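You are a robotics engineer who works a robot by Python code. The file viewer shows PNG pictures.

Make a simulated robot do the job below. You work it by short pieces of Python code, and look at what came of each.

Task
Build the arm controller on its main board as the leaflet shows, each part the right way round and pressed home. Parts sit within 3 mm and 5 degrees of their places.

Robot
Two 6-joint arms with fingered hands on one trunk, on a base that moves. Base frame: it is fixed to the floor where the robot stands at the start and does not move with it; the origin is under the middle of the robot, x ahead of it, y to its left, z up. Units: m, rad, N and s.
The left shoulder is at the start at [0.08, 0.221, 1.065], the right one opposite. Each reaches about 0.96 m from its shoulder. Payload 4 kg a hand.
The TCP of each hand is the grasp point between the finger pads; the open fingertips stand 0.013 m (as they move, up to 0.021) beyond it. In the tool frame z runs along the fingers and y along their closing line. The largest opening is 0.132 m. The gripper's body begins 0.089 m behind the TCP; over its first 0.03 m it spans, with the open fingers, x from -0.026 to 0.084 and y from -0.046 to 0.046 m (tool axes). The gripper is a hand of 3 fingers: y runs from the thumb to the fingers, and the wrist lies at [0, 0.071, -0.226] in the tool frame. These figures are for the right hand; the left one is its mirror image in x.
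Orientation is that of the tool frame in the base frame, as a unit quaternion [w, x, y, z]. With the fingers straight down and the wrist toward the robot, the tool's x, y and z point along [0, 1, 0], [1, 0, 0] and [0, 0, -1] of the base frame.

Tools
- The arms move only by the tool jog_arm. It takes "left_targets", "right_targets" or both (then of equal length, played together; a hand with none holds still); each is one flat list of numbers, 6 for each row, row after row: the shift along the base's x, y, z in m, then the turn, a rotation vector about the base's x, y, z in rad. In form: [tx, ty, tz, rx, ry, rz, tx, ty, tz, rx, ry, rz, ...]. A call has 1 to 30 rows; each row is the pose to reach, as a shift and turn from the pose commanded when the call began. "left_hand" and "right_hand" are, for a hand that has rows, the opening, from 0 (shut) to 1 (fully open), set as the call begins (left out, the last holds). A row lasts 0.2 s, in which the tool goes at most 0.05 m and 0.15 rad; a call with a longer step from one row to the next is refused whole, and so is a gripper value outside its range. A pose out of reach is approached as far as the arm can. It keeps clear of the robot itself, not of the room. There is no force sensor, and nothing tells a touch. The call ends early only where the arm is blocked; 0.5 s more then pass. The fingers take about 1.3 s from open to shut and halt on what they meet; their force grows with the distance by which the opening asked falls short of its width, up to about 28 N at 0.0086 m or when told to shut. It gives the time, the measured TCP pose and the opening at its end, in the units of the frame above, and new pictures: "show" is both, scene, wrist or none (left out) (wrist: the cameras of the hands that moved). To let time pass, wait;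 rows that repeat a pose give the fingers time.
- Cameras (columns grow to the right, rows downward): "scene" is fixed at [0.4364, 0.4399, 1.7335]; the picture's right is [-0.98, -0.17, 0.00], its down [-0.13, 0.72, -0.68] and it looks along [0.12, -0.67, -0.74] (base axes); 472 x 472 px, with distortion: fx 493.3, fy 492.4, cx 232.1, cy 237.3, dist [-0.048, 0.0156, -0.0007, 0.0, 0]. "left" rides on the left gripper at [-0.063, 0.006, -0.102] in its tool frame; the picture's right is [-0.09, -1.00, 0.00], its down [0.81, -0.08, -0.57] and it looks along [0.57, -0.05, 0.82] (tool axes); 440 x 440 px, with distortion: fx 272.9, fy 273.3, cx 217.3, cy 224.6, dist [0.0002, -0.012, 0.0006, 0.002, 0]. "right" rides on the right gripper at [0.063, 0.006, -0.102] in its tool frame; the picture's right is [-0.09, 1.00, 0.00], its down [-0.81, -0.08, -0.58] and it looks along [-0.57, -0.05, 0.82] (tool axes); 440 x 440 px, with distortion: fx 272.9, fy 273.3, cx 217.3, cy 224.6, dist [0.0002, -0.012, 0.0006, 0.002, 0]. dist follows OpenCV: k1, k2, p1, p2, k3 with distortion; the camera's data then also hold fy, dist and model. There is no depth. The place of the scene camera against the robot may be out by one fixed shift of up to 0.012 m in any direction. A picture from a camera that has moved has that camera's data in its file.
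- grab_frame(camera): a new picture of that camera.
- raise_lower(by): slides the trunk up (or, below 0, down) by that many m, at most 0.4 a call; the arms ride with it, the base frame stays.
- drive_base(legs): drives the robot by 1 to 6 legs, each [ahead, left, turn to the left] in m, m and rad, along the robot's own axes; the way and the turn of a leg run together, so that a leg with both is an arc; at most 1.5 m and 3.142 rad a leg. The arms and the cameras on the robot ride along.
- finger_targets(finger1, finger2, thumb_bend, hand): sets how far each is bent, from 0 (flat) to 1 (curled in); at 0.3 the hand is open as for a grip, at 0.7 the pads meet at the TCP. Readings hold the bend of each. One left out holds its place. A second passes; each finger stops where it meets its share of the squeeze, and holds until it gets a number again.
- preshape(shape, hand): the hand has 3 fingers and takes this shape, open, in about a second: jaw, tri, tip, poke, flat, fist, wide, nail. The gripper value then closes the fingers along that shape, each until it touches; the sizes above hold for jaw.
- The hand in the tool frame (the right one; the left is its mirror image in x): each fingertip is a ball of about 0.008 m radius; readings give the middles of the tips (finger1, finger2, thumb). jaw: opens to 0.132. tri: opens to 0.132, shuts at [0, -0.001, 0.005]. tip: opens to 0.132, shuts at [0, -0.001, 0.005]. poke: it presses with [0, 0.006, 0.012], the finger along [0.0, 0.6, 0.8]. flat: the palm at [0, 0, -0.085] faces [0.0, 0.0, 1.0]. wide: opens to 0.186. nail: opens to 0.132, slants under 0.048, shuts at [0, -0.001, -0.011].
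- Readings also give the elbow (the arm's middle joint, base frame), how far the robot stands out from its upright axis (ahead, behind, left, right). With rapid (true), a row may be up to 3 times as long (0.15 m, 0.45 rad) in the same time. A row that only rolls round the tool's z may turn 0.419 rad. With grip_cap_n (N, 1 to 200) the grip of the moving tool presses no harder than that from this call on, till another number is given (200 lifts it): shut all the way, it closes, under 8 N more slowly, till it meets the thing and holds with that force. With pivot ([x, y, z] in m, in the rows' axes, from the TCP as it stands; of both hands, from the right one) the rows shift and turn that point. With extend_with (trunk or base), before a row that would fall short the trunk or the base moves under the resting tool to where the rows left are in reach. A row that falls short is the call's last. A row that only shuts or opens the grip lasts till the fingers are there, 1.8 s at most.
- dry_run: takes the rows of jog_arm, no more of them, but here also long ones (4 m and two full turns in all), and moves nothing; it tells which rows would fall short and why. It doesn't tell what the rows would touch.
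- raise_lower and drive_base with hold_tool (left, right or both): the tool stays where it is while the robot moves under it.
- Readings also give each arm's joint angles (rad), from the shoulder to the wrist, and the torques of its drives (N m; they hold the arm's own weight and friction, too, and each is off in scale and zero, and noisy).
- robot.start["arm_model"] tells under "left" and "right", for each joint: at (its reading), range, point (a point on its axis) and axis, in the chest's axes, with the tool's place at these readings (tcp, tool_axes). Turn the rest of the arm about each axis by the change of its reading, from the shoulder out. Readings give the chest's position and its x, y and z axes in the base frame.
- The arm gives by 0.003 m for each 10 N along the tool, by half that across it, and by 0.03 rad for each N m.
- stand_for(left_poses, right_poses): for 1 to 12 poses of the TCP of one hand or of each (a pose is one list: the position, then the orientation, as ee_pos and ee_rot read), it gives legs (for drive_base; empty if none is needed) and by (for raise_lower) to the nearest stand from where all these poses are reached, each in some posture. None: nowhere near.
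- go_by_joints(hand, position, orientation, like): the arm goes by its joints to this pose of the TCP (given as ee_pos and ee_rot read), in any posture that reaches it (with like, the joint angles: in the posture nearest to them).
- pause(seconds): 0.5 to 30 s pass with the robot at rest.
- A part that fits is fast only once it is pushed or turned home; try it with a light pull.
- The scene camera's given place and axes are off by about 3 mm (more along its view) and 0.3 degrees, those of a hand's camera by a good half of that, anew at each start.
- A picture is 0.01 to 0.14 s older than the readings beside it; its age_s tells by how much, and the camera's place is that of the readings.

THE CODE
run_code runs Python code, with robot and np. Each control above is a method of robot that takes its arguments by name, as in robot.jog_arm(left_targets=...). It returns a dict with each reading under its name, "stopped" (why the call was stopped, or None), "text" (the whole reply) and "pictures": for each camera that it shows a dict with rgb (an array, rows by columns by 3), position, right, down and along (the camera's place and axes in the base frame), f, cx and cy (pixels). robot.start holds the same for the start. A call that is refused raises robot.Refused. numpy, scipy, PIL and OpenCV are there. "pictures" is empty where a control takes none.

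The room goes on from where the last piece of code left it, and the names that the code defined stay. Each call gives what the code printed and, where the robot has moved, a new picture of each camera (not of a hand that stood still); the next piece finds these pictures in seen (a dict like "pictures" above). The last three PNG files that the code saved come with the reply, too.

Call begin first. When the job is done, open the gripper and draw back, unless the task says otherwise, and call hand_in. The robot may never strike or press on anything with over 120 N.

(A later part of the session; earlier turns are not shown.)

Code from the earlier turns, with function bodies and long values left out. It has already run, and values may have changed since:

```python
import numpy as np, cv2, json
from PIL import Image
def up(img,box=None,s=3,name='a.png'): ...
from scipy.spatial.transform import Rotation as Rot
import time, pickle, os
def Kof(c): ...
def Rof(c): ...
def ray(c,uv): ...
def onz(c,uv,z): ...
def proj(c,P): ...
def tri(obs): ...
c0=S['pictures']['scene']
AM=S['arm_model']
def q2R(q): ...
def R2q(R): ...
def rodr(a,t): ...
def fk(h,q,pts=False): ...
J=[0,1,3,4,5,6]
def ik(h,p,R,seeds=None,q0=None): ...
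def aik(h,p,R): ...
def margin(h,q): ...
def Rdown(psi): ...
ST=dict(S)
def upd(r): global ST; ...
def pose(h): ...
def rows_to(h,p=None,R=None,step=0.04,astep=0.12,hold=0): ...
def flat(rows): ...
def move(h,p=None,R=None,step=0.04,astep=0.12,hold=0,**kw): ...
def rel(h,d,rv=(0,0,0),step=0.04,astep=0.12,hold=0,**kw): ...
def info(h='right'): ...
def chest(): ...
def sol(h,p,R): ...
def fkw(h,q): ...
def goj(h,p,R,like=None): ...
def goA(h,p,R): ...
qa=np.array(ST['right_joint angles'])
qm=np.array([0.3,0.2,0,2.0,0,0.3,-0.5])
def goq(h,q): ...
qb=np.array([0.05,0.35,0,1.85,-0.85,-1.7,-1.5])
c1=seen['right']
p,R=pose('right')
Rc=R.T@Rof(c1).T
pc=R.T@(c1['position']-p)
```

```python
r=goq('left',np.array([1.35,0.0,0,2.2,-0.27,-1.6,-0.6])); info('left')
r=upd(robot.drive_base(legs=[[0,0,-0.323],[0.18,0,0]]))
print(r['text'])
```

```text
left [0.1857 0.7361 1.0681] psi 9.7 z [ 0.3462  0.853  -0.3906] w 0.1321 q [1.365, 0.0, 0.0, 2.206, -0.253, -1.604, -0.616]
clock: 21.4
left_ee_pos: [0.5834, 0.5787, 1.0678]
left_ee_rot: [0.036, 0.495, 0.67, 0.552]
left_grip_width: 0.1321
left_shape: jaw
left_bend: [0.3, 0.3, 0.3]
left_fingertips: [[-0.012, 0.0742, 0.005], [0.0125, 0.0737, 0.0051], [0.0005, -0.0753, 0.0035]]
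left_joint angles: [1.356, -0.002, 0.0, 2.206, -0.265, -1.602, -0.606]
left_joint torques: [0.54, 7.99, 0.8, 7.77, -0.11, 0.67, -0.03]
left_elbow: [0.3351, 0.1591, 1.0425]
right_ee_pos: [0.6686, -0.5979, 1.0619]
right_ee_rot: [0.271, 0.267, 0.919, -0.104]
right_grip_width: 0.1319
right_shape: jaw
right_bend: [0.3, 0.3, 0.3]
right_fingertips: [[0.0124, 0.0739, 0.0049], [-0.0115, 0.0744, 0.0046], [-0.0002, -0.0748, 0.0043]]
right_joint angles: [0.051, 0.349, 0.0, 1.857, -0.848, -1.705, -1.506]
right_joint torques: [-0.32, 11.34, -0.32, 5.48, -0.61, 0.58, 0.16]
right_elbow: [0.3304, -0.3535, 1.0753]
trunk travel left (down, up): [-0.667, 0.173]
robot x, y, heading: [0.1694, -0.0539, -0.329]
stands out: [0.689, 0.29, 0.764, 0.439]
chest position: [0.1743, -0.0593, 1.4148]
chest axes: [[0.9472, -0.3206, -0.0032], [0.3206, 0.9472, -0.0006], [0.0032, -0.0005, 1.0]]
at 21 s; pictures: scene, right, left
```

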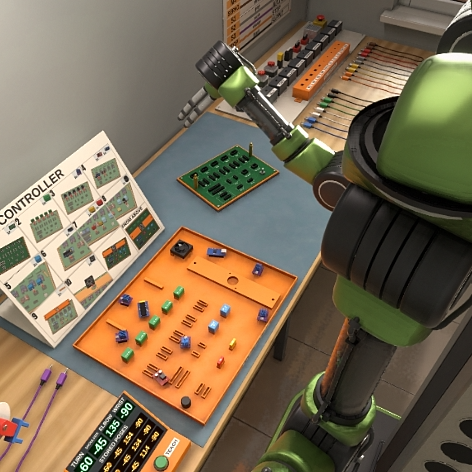

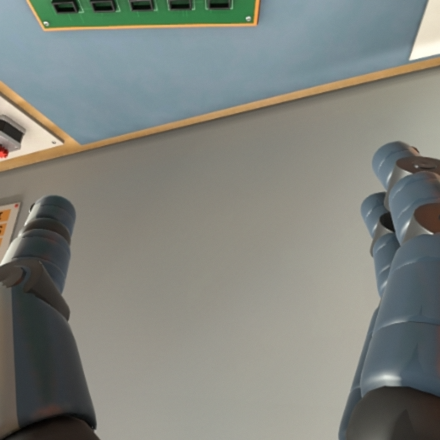

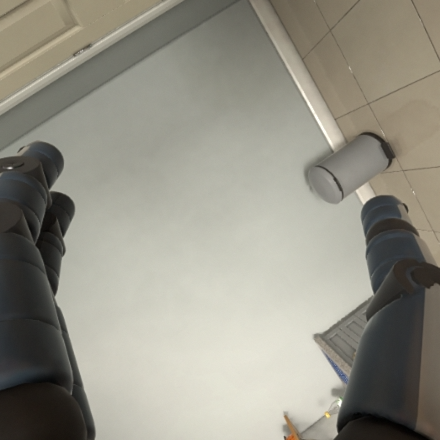

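```python
TH=-0.323
U=np.array([np.cos(TH),np.sin(TH),0]); V=np.array([-np.sin(TH),np.cos(TH),0]); Z=np.array([0,0,1.])
def uv(p): p=np.array(p); return np.array([p@U,p@V,p[...,2]]).T
def W(u,v,z): return u*U+v*V+z*Z
PC={'right':np.array([0.063,0.0065,-0.1029])}; RC={'right':Rc.copy()}
p,R=pose('left'); cl=seen['left']; PC['left']=R.T@(cl['position']-p); RC['left']=R.T@Rof(cl).T
print(PC,RC['left'])
def campose(h,target,along,dist,down):
    a=np.array(along,float);a/=np.linalg.norm(a); d=np.array(down,float); d=d-a*(d@a); d/=np.linalg.norm(d)
    Rw=np.c_[np.cross(d,a),d,a]; R=Rw@RC[h].T
    R=Rot.from_matrix(R).as_matrix()
    return np.array(target)-a*dist-R@PC[h],R
def chk(h,p,R,n=8):
    p0,R0=pose(h); rv=Rot.from_matrix(R@R0.T).as_rotvec(); q=np.array(ST[h+'_joint angles']); cp,C=chest(); m=9; zs=[]
    for t in np.linspace(0,1,n+1)[1:]:
        so=aik(h,C.T@(p0+(p-p0)*t-cp),C.T@Rot.from_rotvec(rv*t).as_matrix()@R0)
        if not so: return -9,None
        qn=min(so,key=lambda s:np.abs((s-q+np.pi)%(2*np.pi)-np.pi).max())
        q=q+(qn-q+np.pi)%(2*np.pi)-np.pi
        m=min(m,margin(h,q))
    return round(m,2),np.round(q,2)
def grab(h='right'):
    return robot.grab_frame(camera=h)['pictures'][h]
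LO=np.array([0.77,-0.435,0.755]); LU=0.472*U+0.881*Z; LN=0.881*U-0.472*Z
p,R=campose('right',LO+V*0.2+LU*0.16,LN,0.33,Z)
print(uv(p),chk('right',p,R))
```

```text
{'right': array([ 0.063 ,  0.0065, -0.1029]), 'left': array([-0.0615,  0.0069, -0.1031])} [[-0.0923  0.8143  0.5731]
 [-0.9957 -0.0749 -0.0541]
 [-0.0012 -0.5756  0.8177]]
[0.7558 0.0315 0.9885] (0.07, array([-0.7 ,  0.39,  0.  ,  1.6 , -0.93, -1.94, -1.18]))
at 21 s; pictures: none, as the robot has not moved
```

```python
r=move('right',W(0.74,-0.2,1.04),R); info()
r=move('right',p,R); info()
c2=grab()
up(np.rot90(c2['rgb'],2).copy(),None,2.5,'a.png')
```

```text
right [ 0.636  -0.4254  1.0398] psi 76.3 z [ 0.4294 -0.1472 -0.891 ] w 0.1319 q [-0.243, 0.15, 0.0, 2.112, -0.831, -1.806, -1.651]
right [ 0.7274 -0.2097  0.9898] psi 76.1 z [ 0.4266 -0.1401 -0.8935] w 0.1319 q [-0.696, 0.393, 0.0, 1.607, -0.929, -1.948, -1.185]
at 25 s; pictures: scene, right, a.png
```

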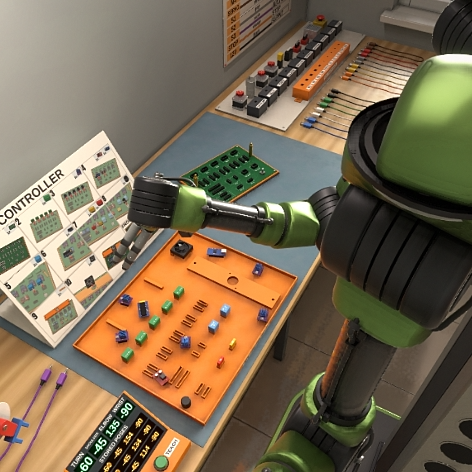

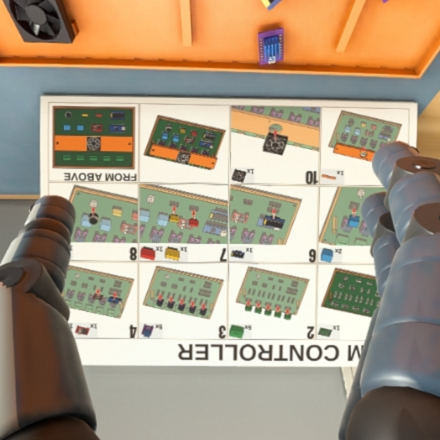

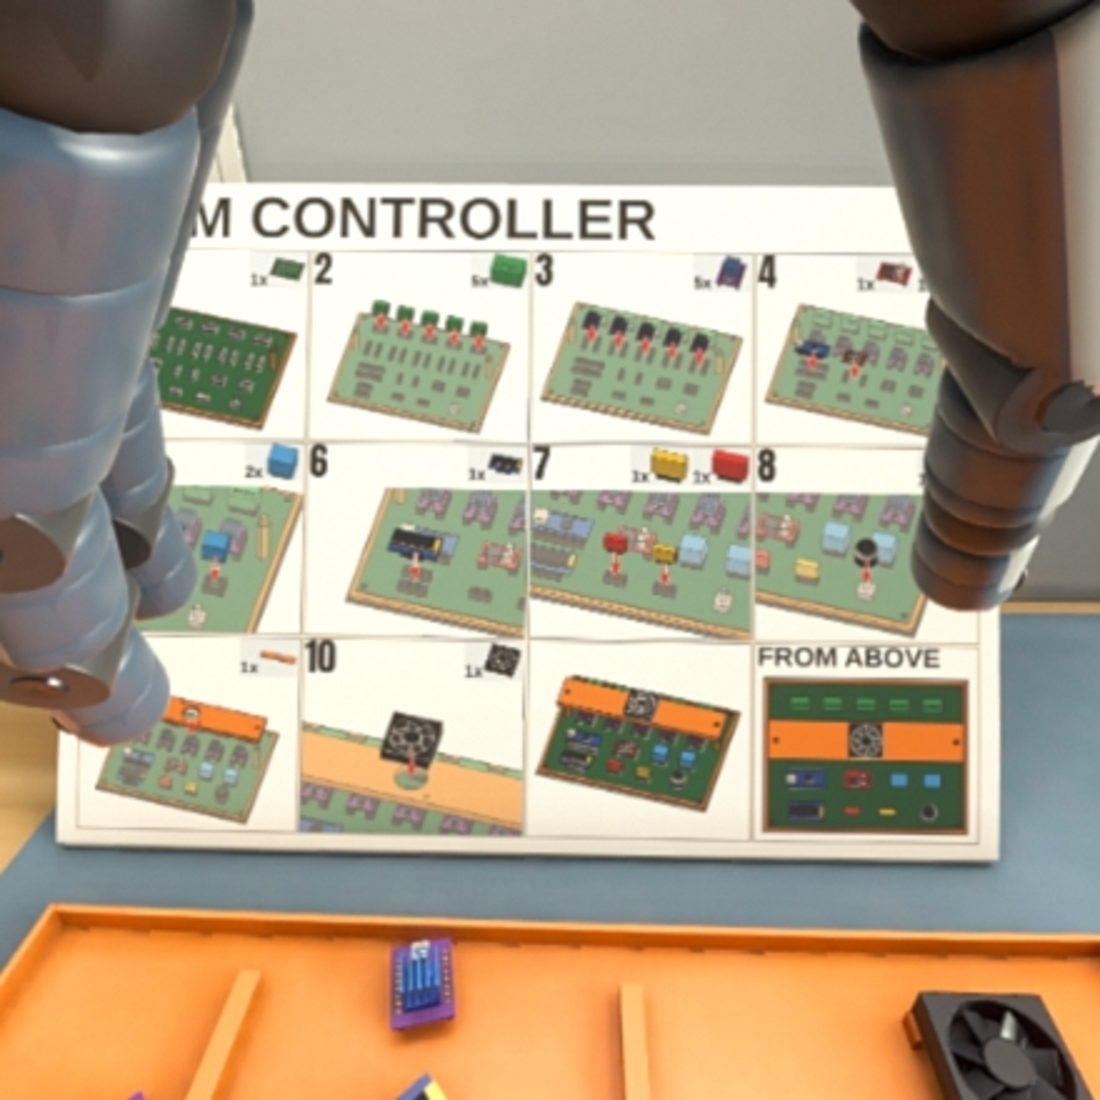

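```python
def r2(x,y,s=2.5): return (439-((x+.5)/s-.5),439-((y+.5)/s-.5))
def rb(x,y): return (439-((x+.5)/4-.5),439-((y+.5)/4-.5+150))
pts=[]
for a,b in [((997,968),(999,859)),((646,938),(754,840)),((654,648),(755,643)),((664,373),(755,445)),((367,370),(530,442)),((340,647),(528,639)),((380,121),(531,252)),((672,121),(757,255))]:
    P,e=tri([(c1,rb(*a)),(c2,r2(*b))]); pts.append(P); print(uv(P),e)
pts=np.array(pts); m=pts.mean(0); n=np.linalg.svd(pts-m)[2][2]; print(uv(n))
r=upd(robot.preshape(shape='wide',hand='right')); print(r['right_fingertips'])
```

```text
[ 0.8498 -0.1641  0.7844] [array([0. , 0.5]), array([-0.1, -0.6])]
[ 0.8546 -0.0547  0.7928] [array([-0. ,  0.2]), array([-0. , -0.3])]
[ 0.8967 -0.0554  0.869 ] [array([0., 0.]), array([ 0. , -0.1])]
[ 0.9411 -0.0564  0.945 ] [array([-0. , -0.1]), array([0., 0.])]
[0.9452 0.0442 0.9451] [array([0., 0.]), array([ 0., -0.])]
[0.8968 0.045  0.871 ] [array([0. , 0.4]), array([-0. , -0.4])]
[0.9848 0.0435 1.0207] [array([-0.1, -0.2]), array([0.1, 0.2])]
[ 0.9827 -0.0578  1.0201] [array([-0.2, -0.6]), array([0.2, 0.7])]
[ 0.8687 -0.0045 -0.4954]
[[0.0123, 0.102, -0.0118], [-0.0126, 0.1014, -0.0122], [0.0, -0.1025, -0.0139]]
at 26 s; pictures: scene, right
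```

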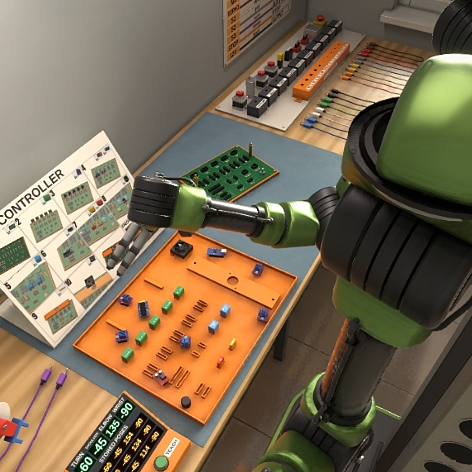

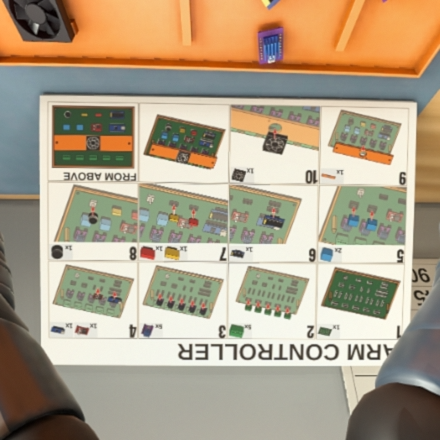

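```python
LN=0.8687*U-0.4954*Z; LU=0.4954*U+0.8687*Z; L0=W(0.8967,-0.0554,0.869)
def panel(i):
    row,col=divmod(i-1,4)
    return L0+V*(0.25-0.1*col)+LU*(0.132-0.088*row)
order=[3,2,1,5,6,7,4,8,12,11,10,9]
for i in order:
    p,R=campose('right',panel(i),LN,0.152,Z); print(i,uv(p),chk('right',p,R))
```

```text
3 [ 0.9312 -0.0058  0.9929] (0.1, array([-0.46,  0.79,  0.  ,  0.94, -0.84, -1.62, -1.13]))
2 [0.9312 0.0942 0.9929] (-9, None)
1 [0.9312 0.1942 0.9929] (-9, None)
5 [0.8876 0.1942 0.9165] (-9, None)
6 [0.8876 0.0942 0.9165] (0.1, array([-0.63,  0.93,  0.  ,  0.45, -0.84, -1.51, -0.76]))
7 [ 0.8876 -0.0058  0.9165] (0.11, array([-0.5 ,  0.64,  0.  ,  0.99, -0.84, -1.57, -1.03]))
4 [ 0.9312 -0.1058  0.9929] (0.11, array([-0.32,  0.66,  0.  ,  1.18, -0.81, -1.58, -1.31]))
8 [ 0.8876 -0.1058  0.9165] (0.12, array([-0.34,  0.5 ,  0.  ,  1.22, -0.82, -1.52, -1.21]))
12 [ 0.844  -0.1058  0.84  ] (0.12, array([-0.37,  0.38,  0.  ,  1.19, -0.83, -1.44, -1.08]))
11 [ 0.844  -0.0058  0.84  ] (0.11, array([-0.53,  0.53,  0.  ,  0.95, -0.84, -1.5 , -0.9 ]))
10 [0.844  0.0942 0.84  ] (0.11, array([-0.67,  0.9 ,  0.  ,  0.27, -0.85, -1.4 , -0.57]))
9 [0.844  0.1942 0.84  ] (-9, None)
at 26 s; pictures: none, as the robot has not moved
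```

```python
r=move('right',W(0.70,-0.05,1.0))
r=upd(robot.drive_base(legs=[[0.04,0.08,0]])); print(r['robot x, y, heading']); info()
for i in order:
    p,R=campose('right',panel(i),LN,0.152,Z); print(i,uv(p),chk('right',p,R))
```

```text
[0.2354, 0.0061, -0.325]
right [ 0.71   -0.2063  1.0006] psi 76.3 z [ 0.427  -0.1356 -0.894 ] w 0.1861 q [-0.63, 0.169, 0.0, 1.958, -0.951, -1.976, -1.333]
3 [ 0.9312 -0.0058  0.9929] (0.07, array([-0.37,  0.57,  0.  ,  1.33, -0.83, -1.66, -1.32]))
2 [0.9312 0.0942 0.9929] (0.06, array([-0.52,  0.71,  0.  ,  1.09, -0.85, -1.71, -1.14]))
1 [0.9312 0.1942 0.9929] (0.05, array([-0.65,  0.95,  0.  ,  0.63, -0.84, -1.66, -0.9 ]))
5 [0.8876 0.1942 0.9165] (0.06, array([-0.7 ,  0.81,  0.  ,  0.68, -0.83, -1.63, -0.8 ]))
6 [0.8876 0.0942 0.9165] (0.07, array([-0.56,  0.56,  0.  ,  1.11, -0.84, -1.66, -1.03]))
7 [ 0.8876 -0.0058  0.9165] (0.08, array([-0.4 ,  0.42,  0.  ,  1.35, -0.83, -1.6 , -1.2 ]))
4 [ 0.9312 -0.1058  0.9929] (0.09, array([-0.2 ,  0.49,  0.  ,  1.46, -0.78, -1.58, -1.47]))
8 [ 0.8876 -0.1058  0.9165] (0.1, array([-0.22,  0.33,  0.  ,  1.48, -0.79, -1.5 , -1.36]))
12 [ 0.844  -0.1058  0.84  ] (0.11, array([-0.24,  0.2 ,  0.  ,  1.43, -0.81, -1.39, -1.22]))
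11 [ 0.844  -0.0058  0.84  ] (0.09, array([-0.44,  0.3 ,  0.  ,  1.3 , -0.84, -1.51, -1.06]))
10 [0.844  0.0942 0.84  ] (0.08, array([-0.61,  0.46,  0.  ,  1.06, -0.84, -1.58, -0.88]))
9 [0.844  0.1942 0.84  ] (0.07, array([-0.74,  0.74,  0.  ,  0.58, -0.82, -1.55, -0.64]))
at 29 s; pictures: scene, right, left
```

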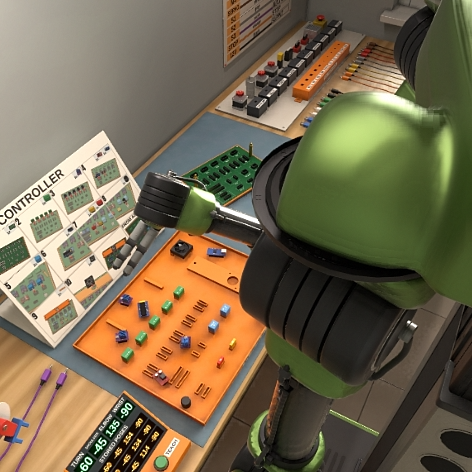

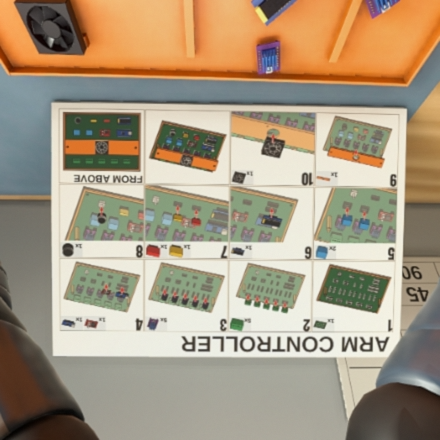

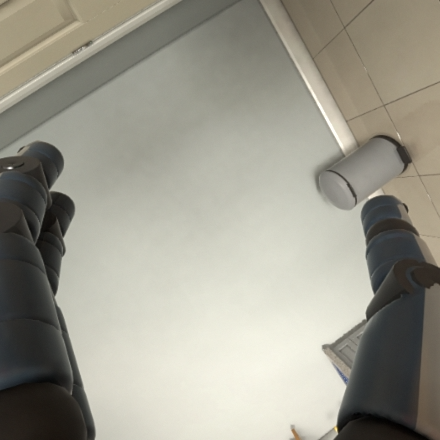

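```python
def rect(c,O,ex,ey,w,h,res,interp=cv2.INTER_CUBIC):
    # image with centre O, right ex, up ey
    nx,ny=int(round(w/res)),int(round(h/res))
    X,Y=np.meshgrid((np.arange(nx)-(nx-1)/2)*res,-(np.arange(ny)-(ny-1)/2)*res)
    P=np.array(O)+X.reshape(-1,1)*ex+Y.reshape(-1,1)*ey
    m=proj(c,P).astype(np.float32).reshape(ny,nx,2)
    return cv2.remap(c['rgb'],m[...,0],m[...,1],interp)
def save(img,name='a.png'): Image.fromarray(img).save(name)
LP={}
for i in order:
    p,R=campose('right',panel(i),LN,0.152,Z)
    r=move('right',p,R,step=0.03,hold=1)
    if r['stopped']: break
    LP[i]=grab()
pickle.dump(LP,open('LP.pkl','wb'))
r=move('right',W(0.74,0.1,0.95))
def pan(i,res=0.00016): return rect(LP[i],panel(i),-V,LU,0.108,0.094,res)
save(np.vstack([np.hstack([pan(1),pan(2)]),np.hstack([pan(3),pan(4)])]),'a.png')
save(np.vstack([np.hstack([pan(5),pan(6)]),np.hstack([pan(7),pan(8)])]),'b.png')
save(np.vstack([np.hstack([pan(9),pan(10)]),np.hstack([pan(11),pan(12)])]),'c.png')
```

```text
at 49 s; pictures: scene, right, a.png, b.png, c.png
```

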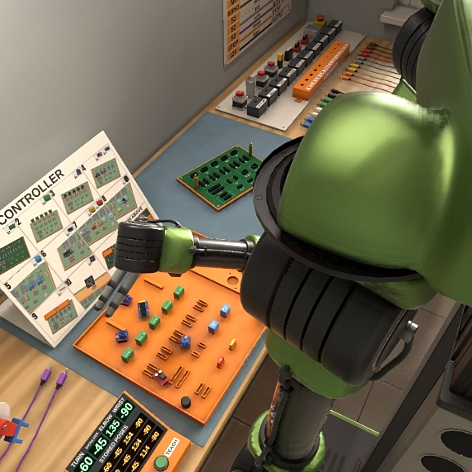

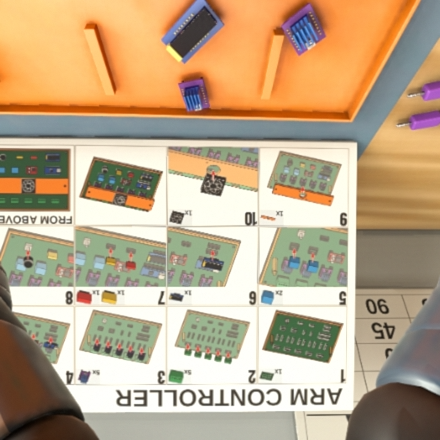

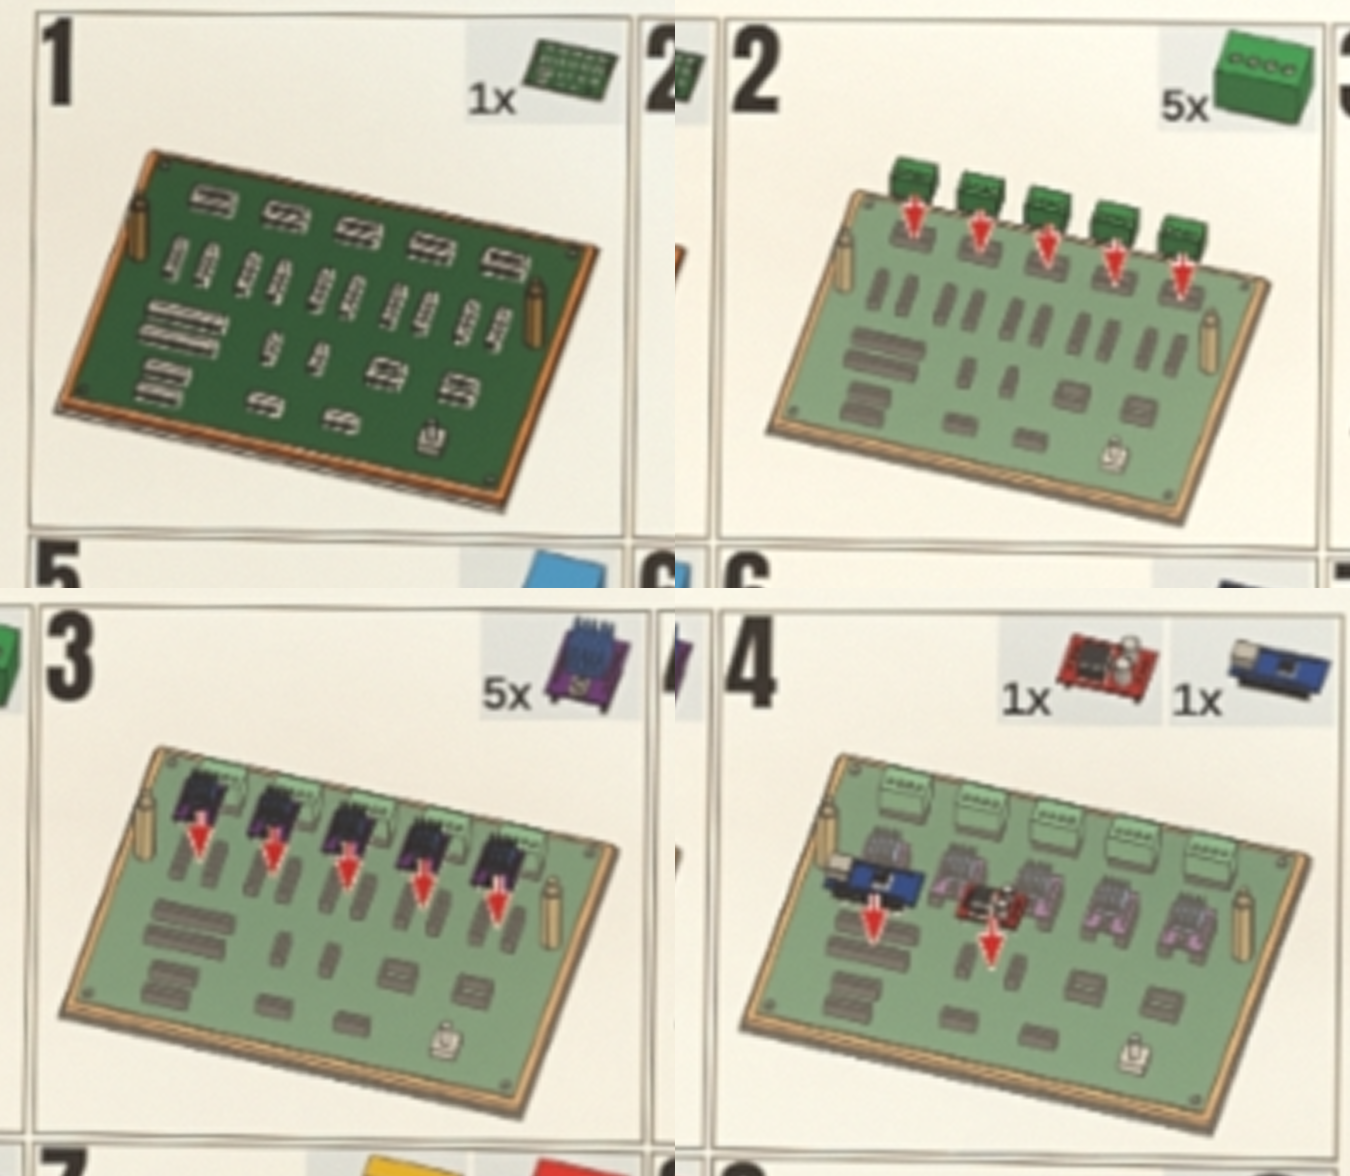

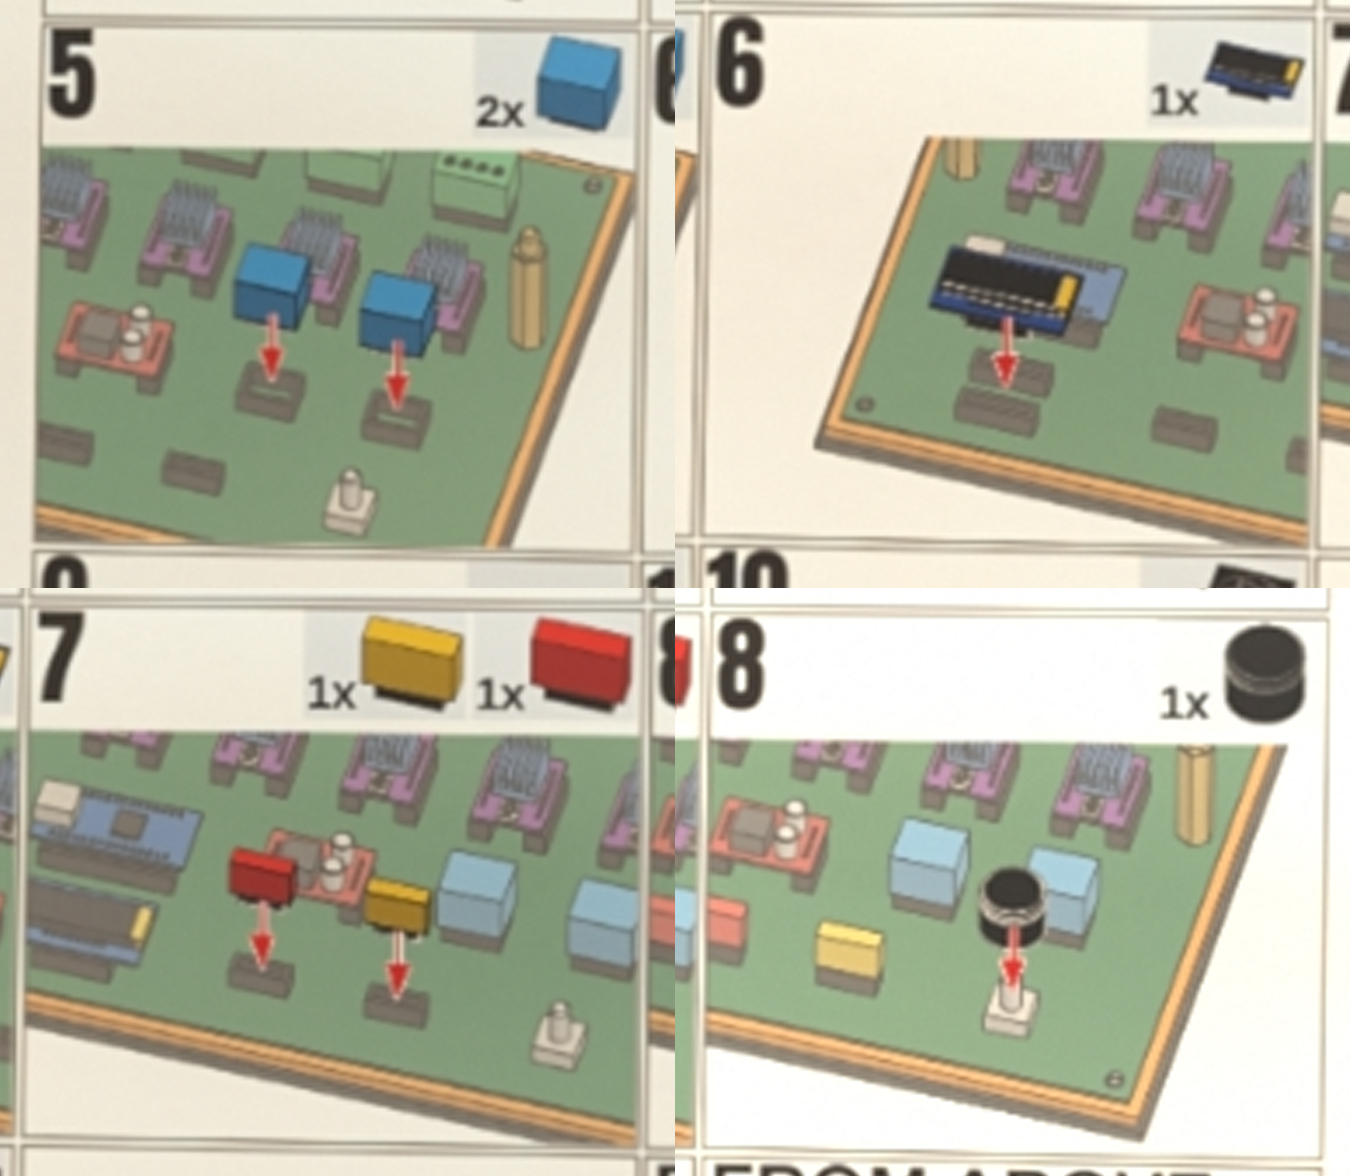

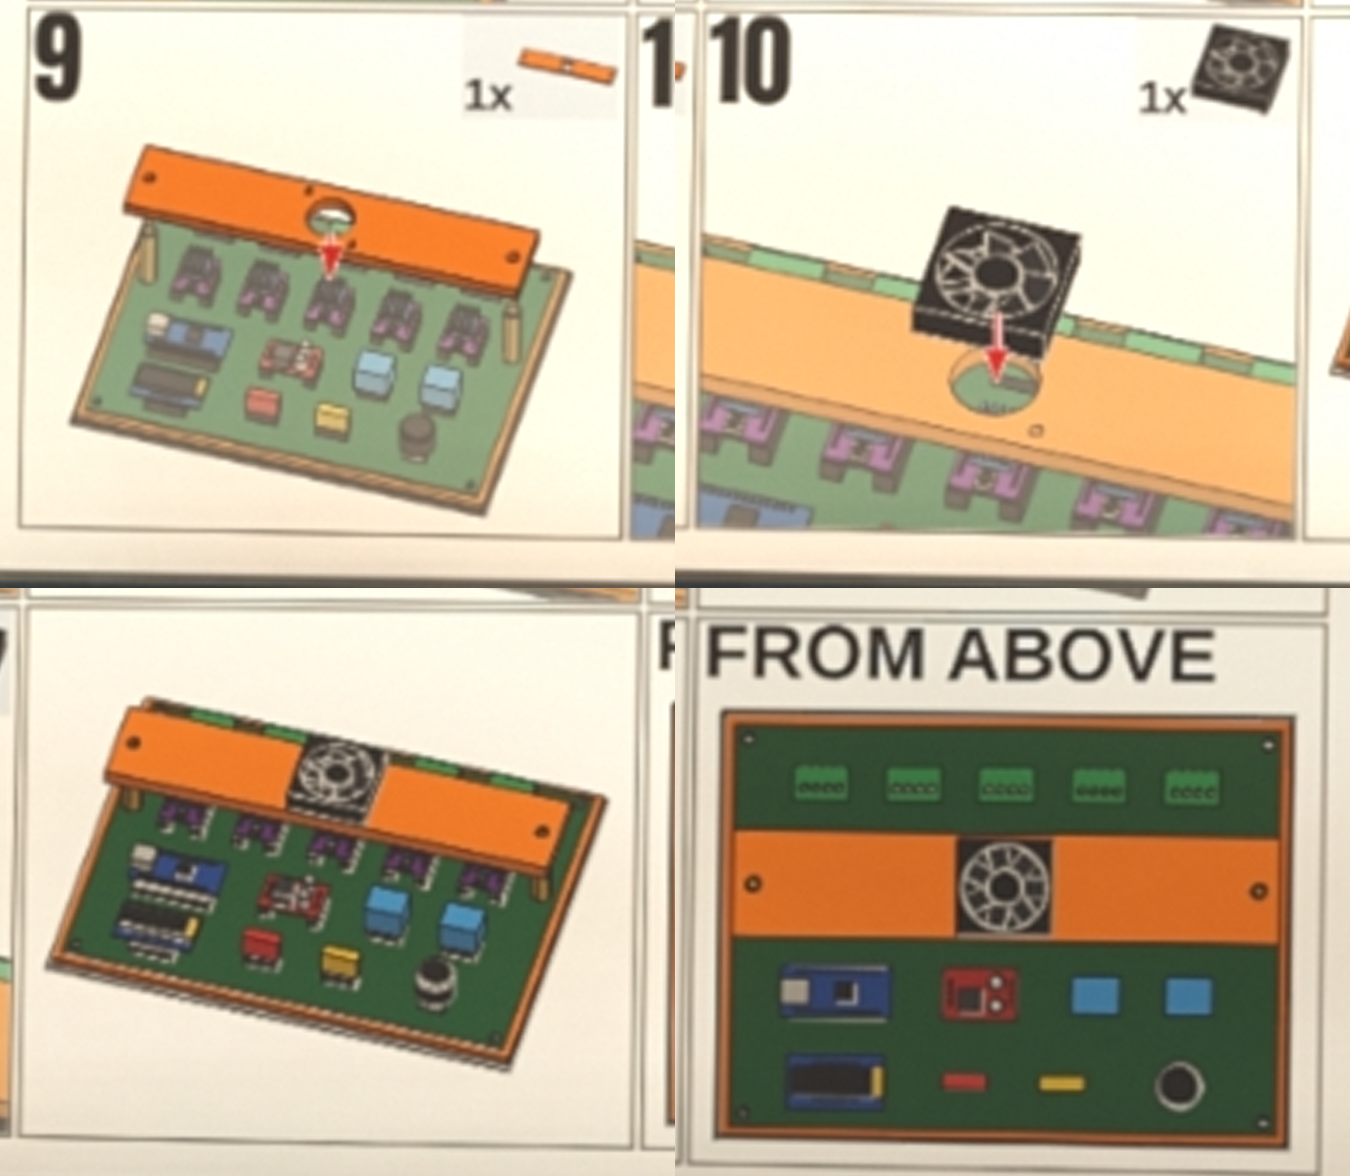

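```python
def hd(deg): 
    a=TH+np.radians(deg); return np.array([np.cos(a),np.sin(a),0])
def bestcam(h,target,along,dist,angs=range(0,360,10),verbose=False):
    q0=np.array(ST[h+'_joint angles']); best=None
    for a in angs:
        p,R=campose(h,target,along,dist,hd(a))
        m,q=chk(h,p,R)
        if q is None or m<0.03: continue
        cp,C=chest()
        mend=np.min(np.minimum(q-np.array(AM[h]['range'])[:,0],np.array(AM[h]['range'])[:,1]-q)[J])
        sc=min(mend,0.35)-0.05*np.abs(q-q0).max()
        if verbose: print(a,m,q)
        if best is None or sc>best[0]: best=(sc,a,p,R,m,q)
    return best
for tg in [(0.73,0.12),(0.73,-0.04),(0.58,-0.04),(0.58,0.12)]:
    b=bestcam('right',W(*tg,0.755),-Z,0.24); print(tg,None if b is None else (b[1],uv(b[2]),b[4],b[5]))
```

```text
(0.73, 0.12) (70, array([0.7279, 0.1131, 0.8744]), 0.08, array([-0.77,  0.54,  0.  ,  0.99, -0.84, -1.61, -2.34]))
(0.73, -0.04) (60, array([ 0.7267, -0.0464,  0.8744]), 0.09, array([-0.5 ,  0.3 ,  0.  ,  1.36, -0.85, -1.63, -2.5 ]))
(0.58, -0.04) (80, array([ 0.5791, -0.0472,  0.8744]), 0.09, array([-0.77, -0.15,  0.  ,  1.89, -0.84, -1.63, -2.62]))
(0.58, 0.12) (100, array([0.5816, 0.1129, 0.8744]), 0.1, array([-1.08,  0.08,  0.  ,  1.65, -0.84, -1.59, -2.63]))
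at 49 s; pictures: none, as the robot has not moved
```

```python
VW=[]
def shot(h='right',tag=''):
    c=dict(grab(h)); c['p'],c['R']=pose(h); c['h']=h; c['tag']=tag; c['q']=list(ST[h+'_joint angles']); c['tips']=np.array(ST[h+'_fingertips']); VW.append(c); return c
for tg in [(0.73,0.12),(0.73,-0.05),(0.58,-0.05),(0.58,0.12)]:
    p,R=campose('right',W(*tg,0.755),-Z,0.24,hd(80)); print(chk('right',p,R))
    r=move('right',p,R,hold=1); shot(tag='tray')
ims=[rect(c,onz(c,[(217,224)],0.76)[0],-V,U,0.26,0.24,0.0004) for c in VW[-4:]]
save(np.vstack([np.hstack([ims[0],ims[1]]),np.hstack([ims[3],ims[2]])]))
```

```text
(0.1, array([-0.79,  0.47,  0.  ,  1.11, -0.84, -1.53, -2.48]))
(0.23, array([-0.52,  0.16,  0.  ,  1.56, -0.8 , -1.42, -2.77]))
(0.24, array([-0.75, -0.17,  0.  ,  1.92, -0.84, -1.61, -2.64]))
(0.22, array([-1.03,  0.19,  0.  ,  1.51, -0.86, -1.79, -2.42]))
at 58 s; pictures: scene, right, a.png
```

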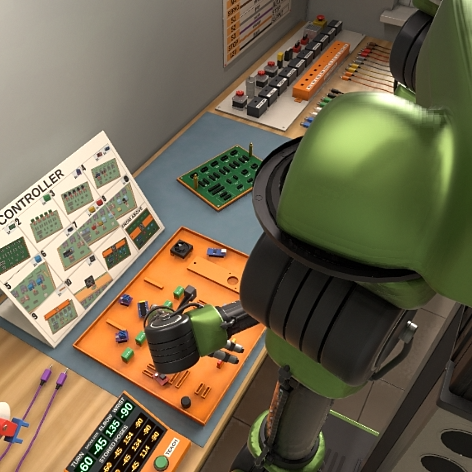

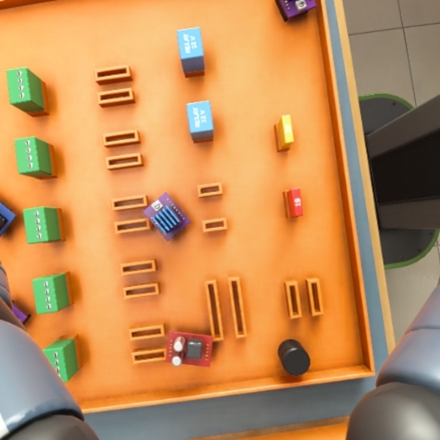

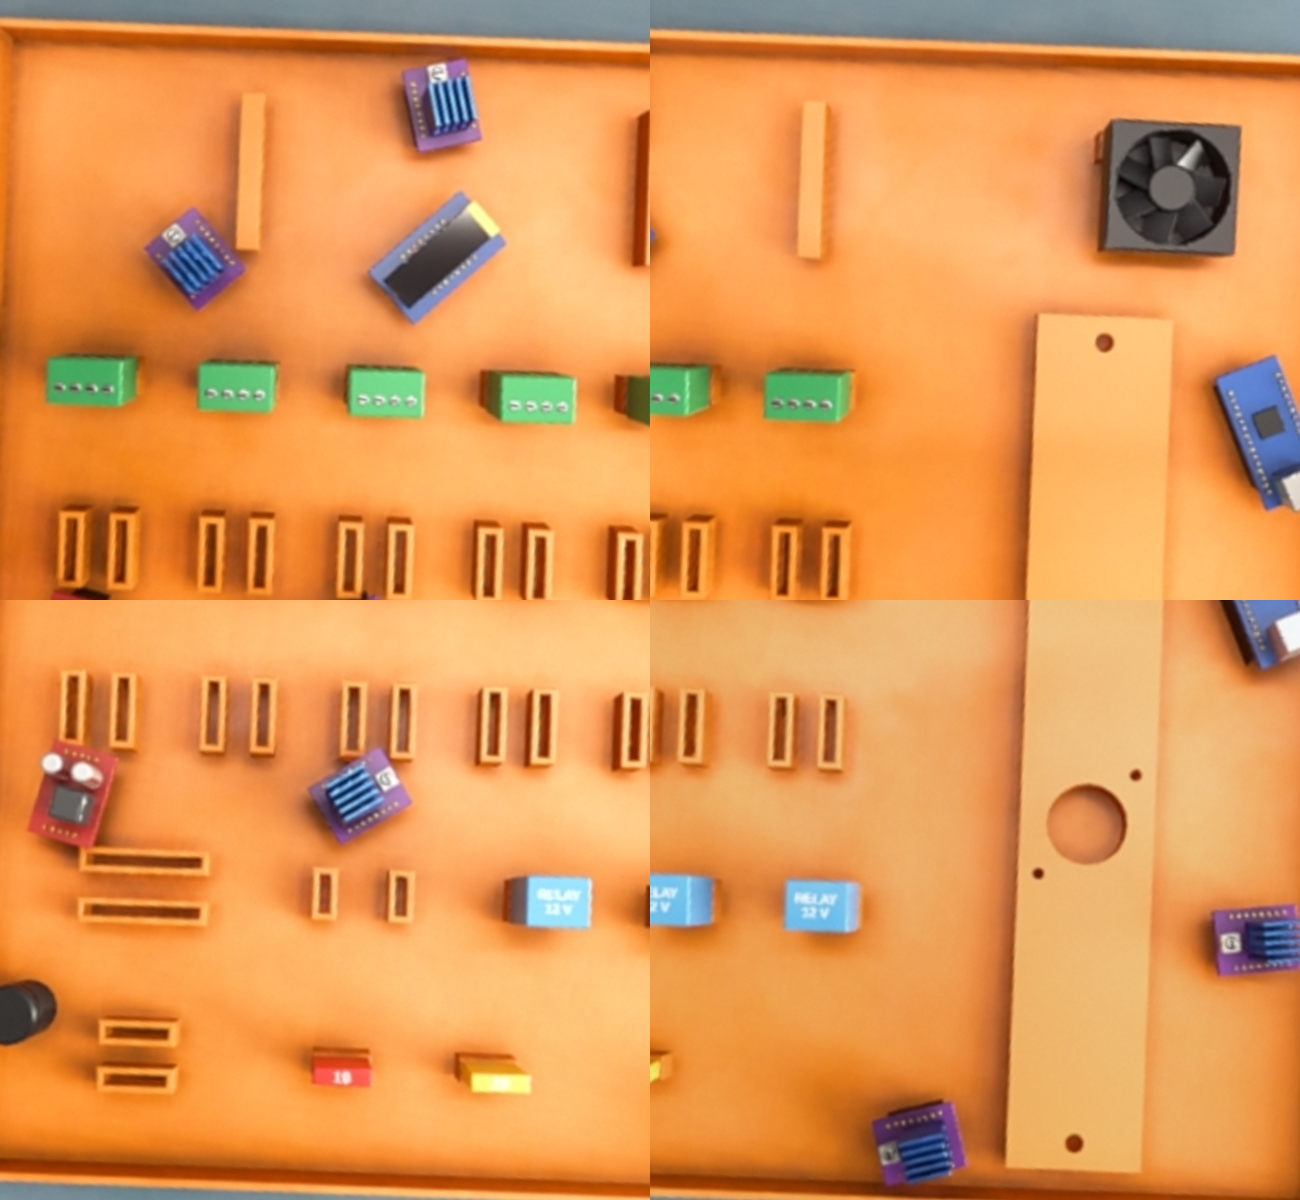

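```python
r=move('right',W(0.66,-0.1,0.93))
for d in (0.27,0.19):
    b=bestcam('right',W(0.81,-0.41,0.755),-Z,d,angs=range(0,100,10)); print(b[1],uv(b[2]),b[4],b[5])
    r=move('right',b[2],b[3],hold=1); c=shot(tag='board')
BX=hd(-108.2); BY=hd(-18.2)
save(rect(VW[-1],W(0.81,-0.41,0.762),BX,BY,0.27,0.21,0.0002))
```

```text
30 [ 0.8039 -0.4139  0.9044] 0.08 [ 0.25  0.65  0.    0.89 -0.84 -1.38 -2.57]
40 [ 0.8047 -0.4149  0.8244] 0.44 [ 0.24  0.63  0.    0.69 -0.88 -1.11 -2.51]
at 64 s; pictures: scene, right, a.png
```

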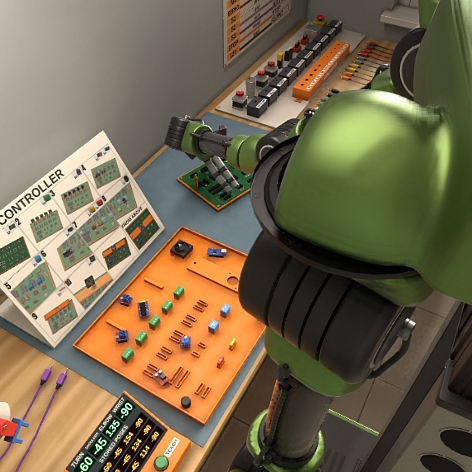

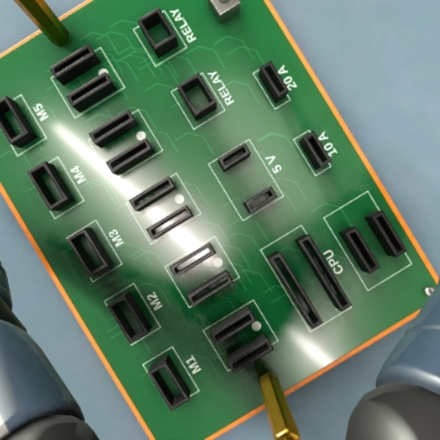

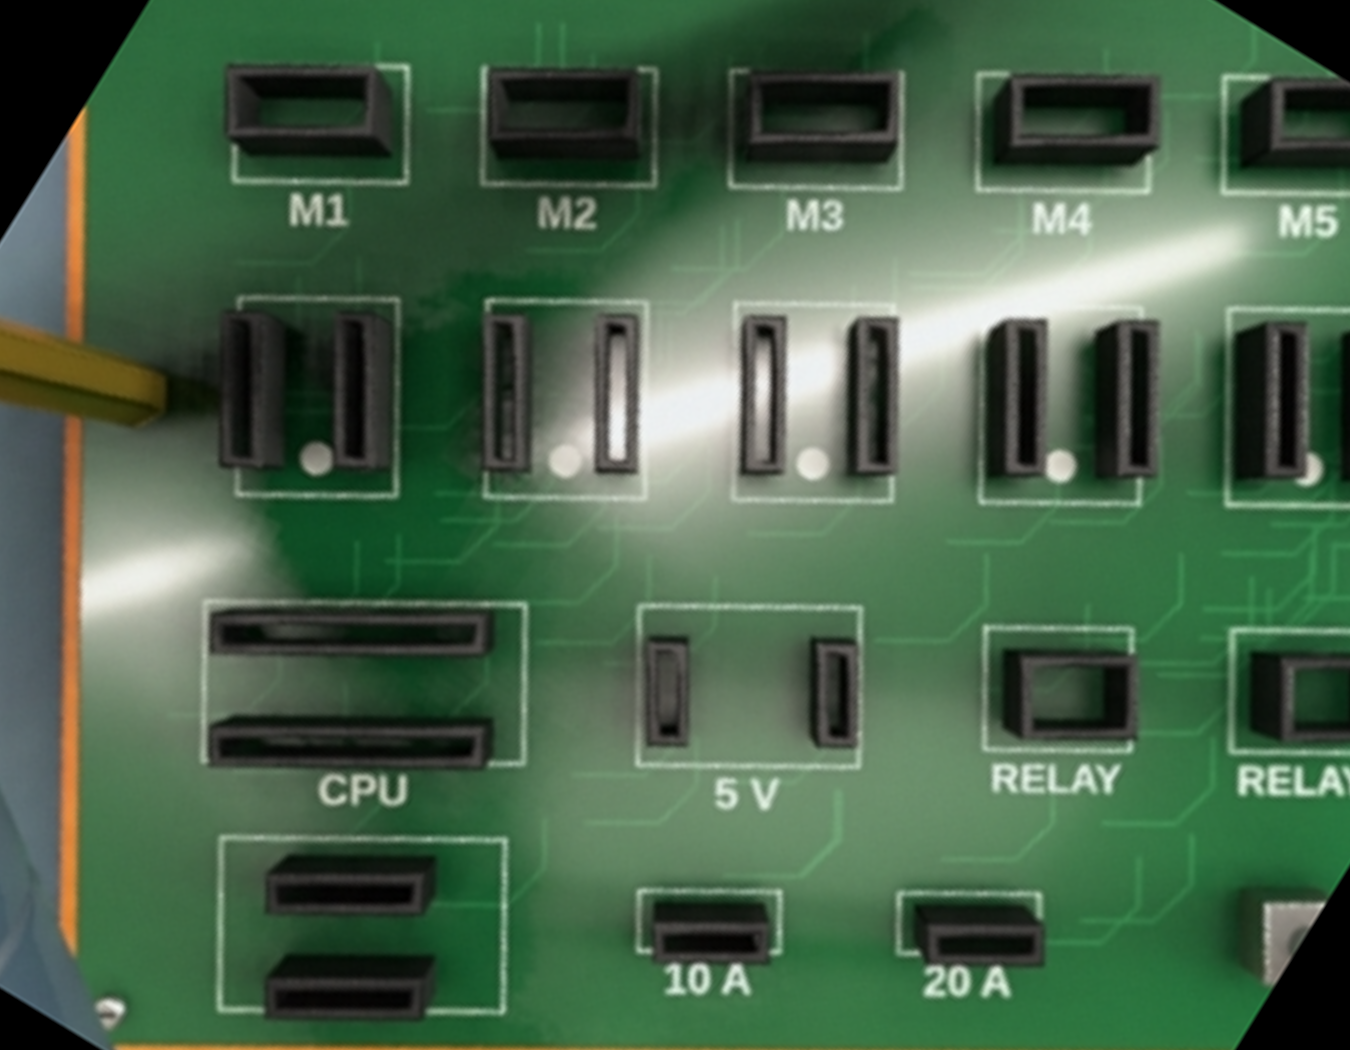

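```python
r=rel('right',[0,0,0.07])
sift=cv2.SIFT_create(contrastThreshold=0.02)
def feats(c,s=2):
    if 'kp' not in c:
        g=cv2.cvtColor(cv2.resize(c['rgb'],None,fx=s,fy=s,interpolation=cv2.INTER_CUBIC),cv2.COLOR_RGB2GRAY)
        k,d=sift.detectAndCompute(g,None); c['kp']=(np.array([x.pt for x in k])+.5)/s-.5-0.125; c['de']=d
    return c['kp'],c['de']
def match(a,b,ratio=0.75):
    ka,da=feats(a);kb,db=feats(b)
    m=cv2.BFMatcher().knnMatch(da,db,k=2)
    return [(x.queryIdx,x.trainIdx) for x,y in m if x.distance<ratio*y.distance]
for a,b in ((VW[4],VW[5]),(VW[0],VW[1]),(VW[2],VW[3]),(VW[0],VW[3])):
    out=[]
    for i,j in match(a,b):
        P,e=tri([(a,a['kp'][i]),(b,b['kp'][j])])
        if np.abs(e).max()<2 and 0.7<P[2]<0.86: out.append(P)
    out=np.array(out); print(len(out),np.percentile(out[:,2],[5,25,50,75,95]))
up(VW[4]['rgb'],None,2.2)
```

```text
78 [0.7942 0.8013 0.8039 0.8084 0.8203]
11 [0.7139 0.7321 0.7733 0.7933 0.7972]
19 [0.7354 0.8004 0.8112 0.8127 0.8522]
9 [0.787  0.7878 0.8026 0.81   0.8103]
at 65 s; pictures: scene, right, a.png
```

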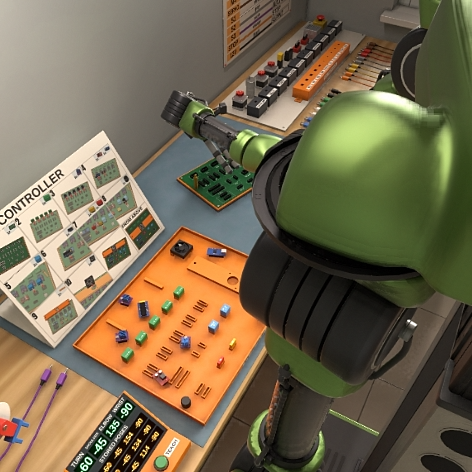

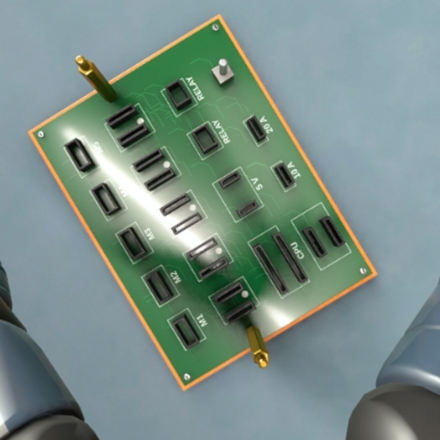

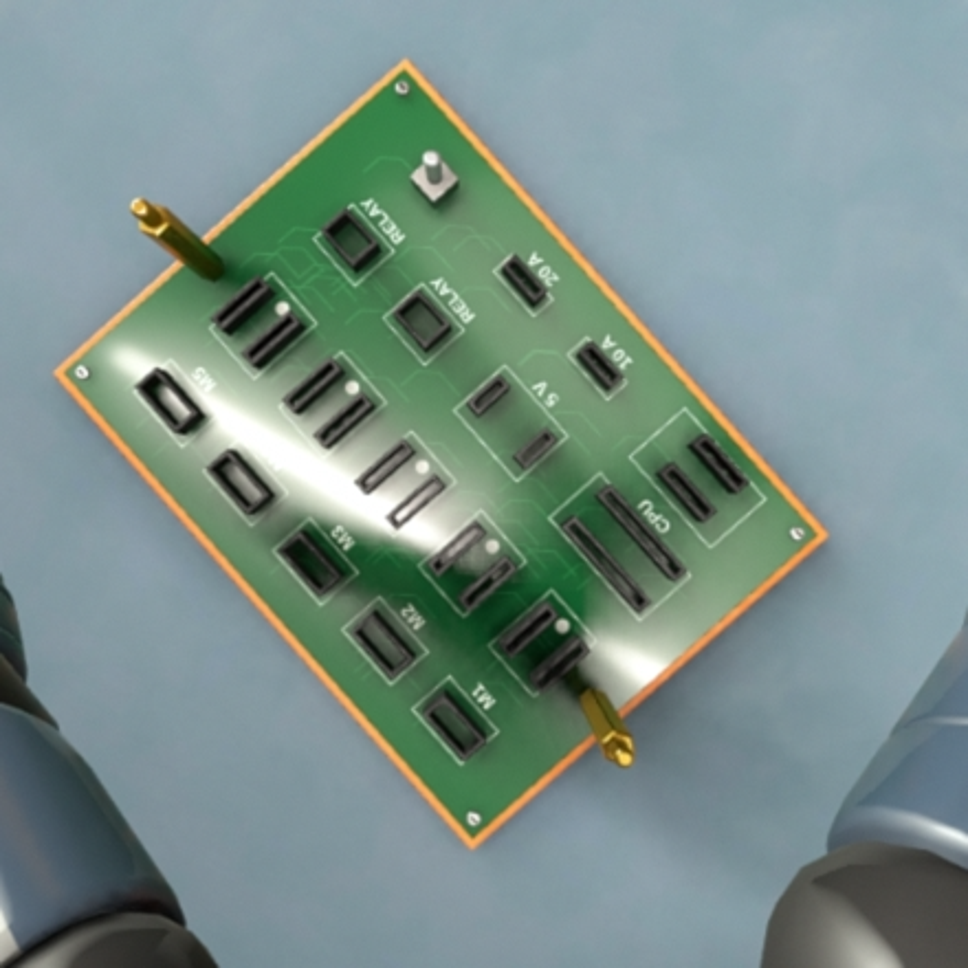

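```python
# board centre from last top view
cb=VW[4]
cor=onz(cb,[((x+.5)/2.2-.5,(y+.5)/2.2-.5) for x,y in [(406,58),(829,536),(472,849),(54,373)]],0.80)
print(uv(cor)); BC=cor.mean(0); print(uv(BC), np.linalg.norm(cor[0]-cor[1]),np.linalg.norm(cor[1]-cor[2]))
def Rd(deg): return Rdown(TH+np.radians(deg))
def lookdown(h,target,deg,ztcp):
    R=Rd(deg); a=R@RC[h][:,2]; cz=ztcp+(R@PC[h])[2]
    d=(target[2]-cz)/a[2]
    return np.array(target)-a*d-R@PC[h],R
for deg in range(0,180,15):
    p,R=lookdown('right',BC,deg,0.90); print(deg,uv(p),chk('right',p,R))
```

```text
[[ 0.6851 -0.514   0.8   ]
 [ 0.7614 -0.29    0.8   ]
 [ 0.9275 -0.3472  0.8   ]
 [ 0.8515 -0.57    0.8   ]]
[ 0.8064 -0.4303  0.8   ] 0.23653192509859663 0.1757114151910027
0 [ 0.8136 -0.3517  0.9   ] (-0.21, array([ 0.34,  0.74,  0.  ,  0.84, -0.28, -2.22, -0.44]))
15 [ 0.793  -0.3525  0.9   ] (-0.2, array([ 0.33,  0.63,  0.  ,  1.03, -0.47, -2.21, -0.77]))
30 [ 0.7733 -0.3586  0.9   ] (-0.13, array([ 0.32,  0.53,  0.  ,  1.2 , -0.61, -2.14, -1.08]))
45 [ 0.7559 -0.3696  0.9   ] (-0.01, array([ 0.33,  0.44,  0.  ,  1.33, -0.7 , -2.01, -1.36]))
60 [ 0.7419 -0.3847  0.9   ] (0.15, array([ 0.36,  0.37,  0.  ,  1.45, -0.73, -1.86, -1.61]))
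75 [ 0.7323 -0.4029  0.9   ] (0.32, array([ 0.4 ,  0.31,  0.  ,  1.53, -0.7 , -1.69, -1.85]))
90 [ 0.7277 -0.423   0.9   ] (0.36, array([ 0.45,  0.28,  0.  ,  1.58, -0.62, -1.51, -2.1 ]))
105 [ 0.7285 -0.4436  0.9   ] (0.33, array([ 0.51,  0.26,  0.  ,  1.6 , -0.49, -1.35, -2.37]))
120 [ 0.7346 -0.4633  0.9   ] (0.29, array([ 0.57,  0.28,  0.  ,  1.58, -0.32, -1.23, -2.66]))
135 [ 0.7456 -0.4808  0.9   ] (0.02, array([ 0.63,  0.31,  0.  ,  1.53, -0.11, -1.15, -2.98]))
150 [ 0.7608 -0.4948  0.9   ] (-0.3, array([ 0.67,  0.37,  0.  ,  1.45,  0.11, -1.12, -3.3 ]))
165 [ 0.779  -0.5044  0.9   ] (-0.61, array([ 0.69,  0.44,  0.  ,  1.34,  0.3 , -1.14, -3.61]))
at 65 s; pictures: none, as the robot has not moved
```

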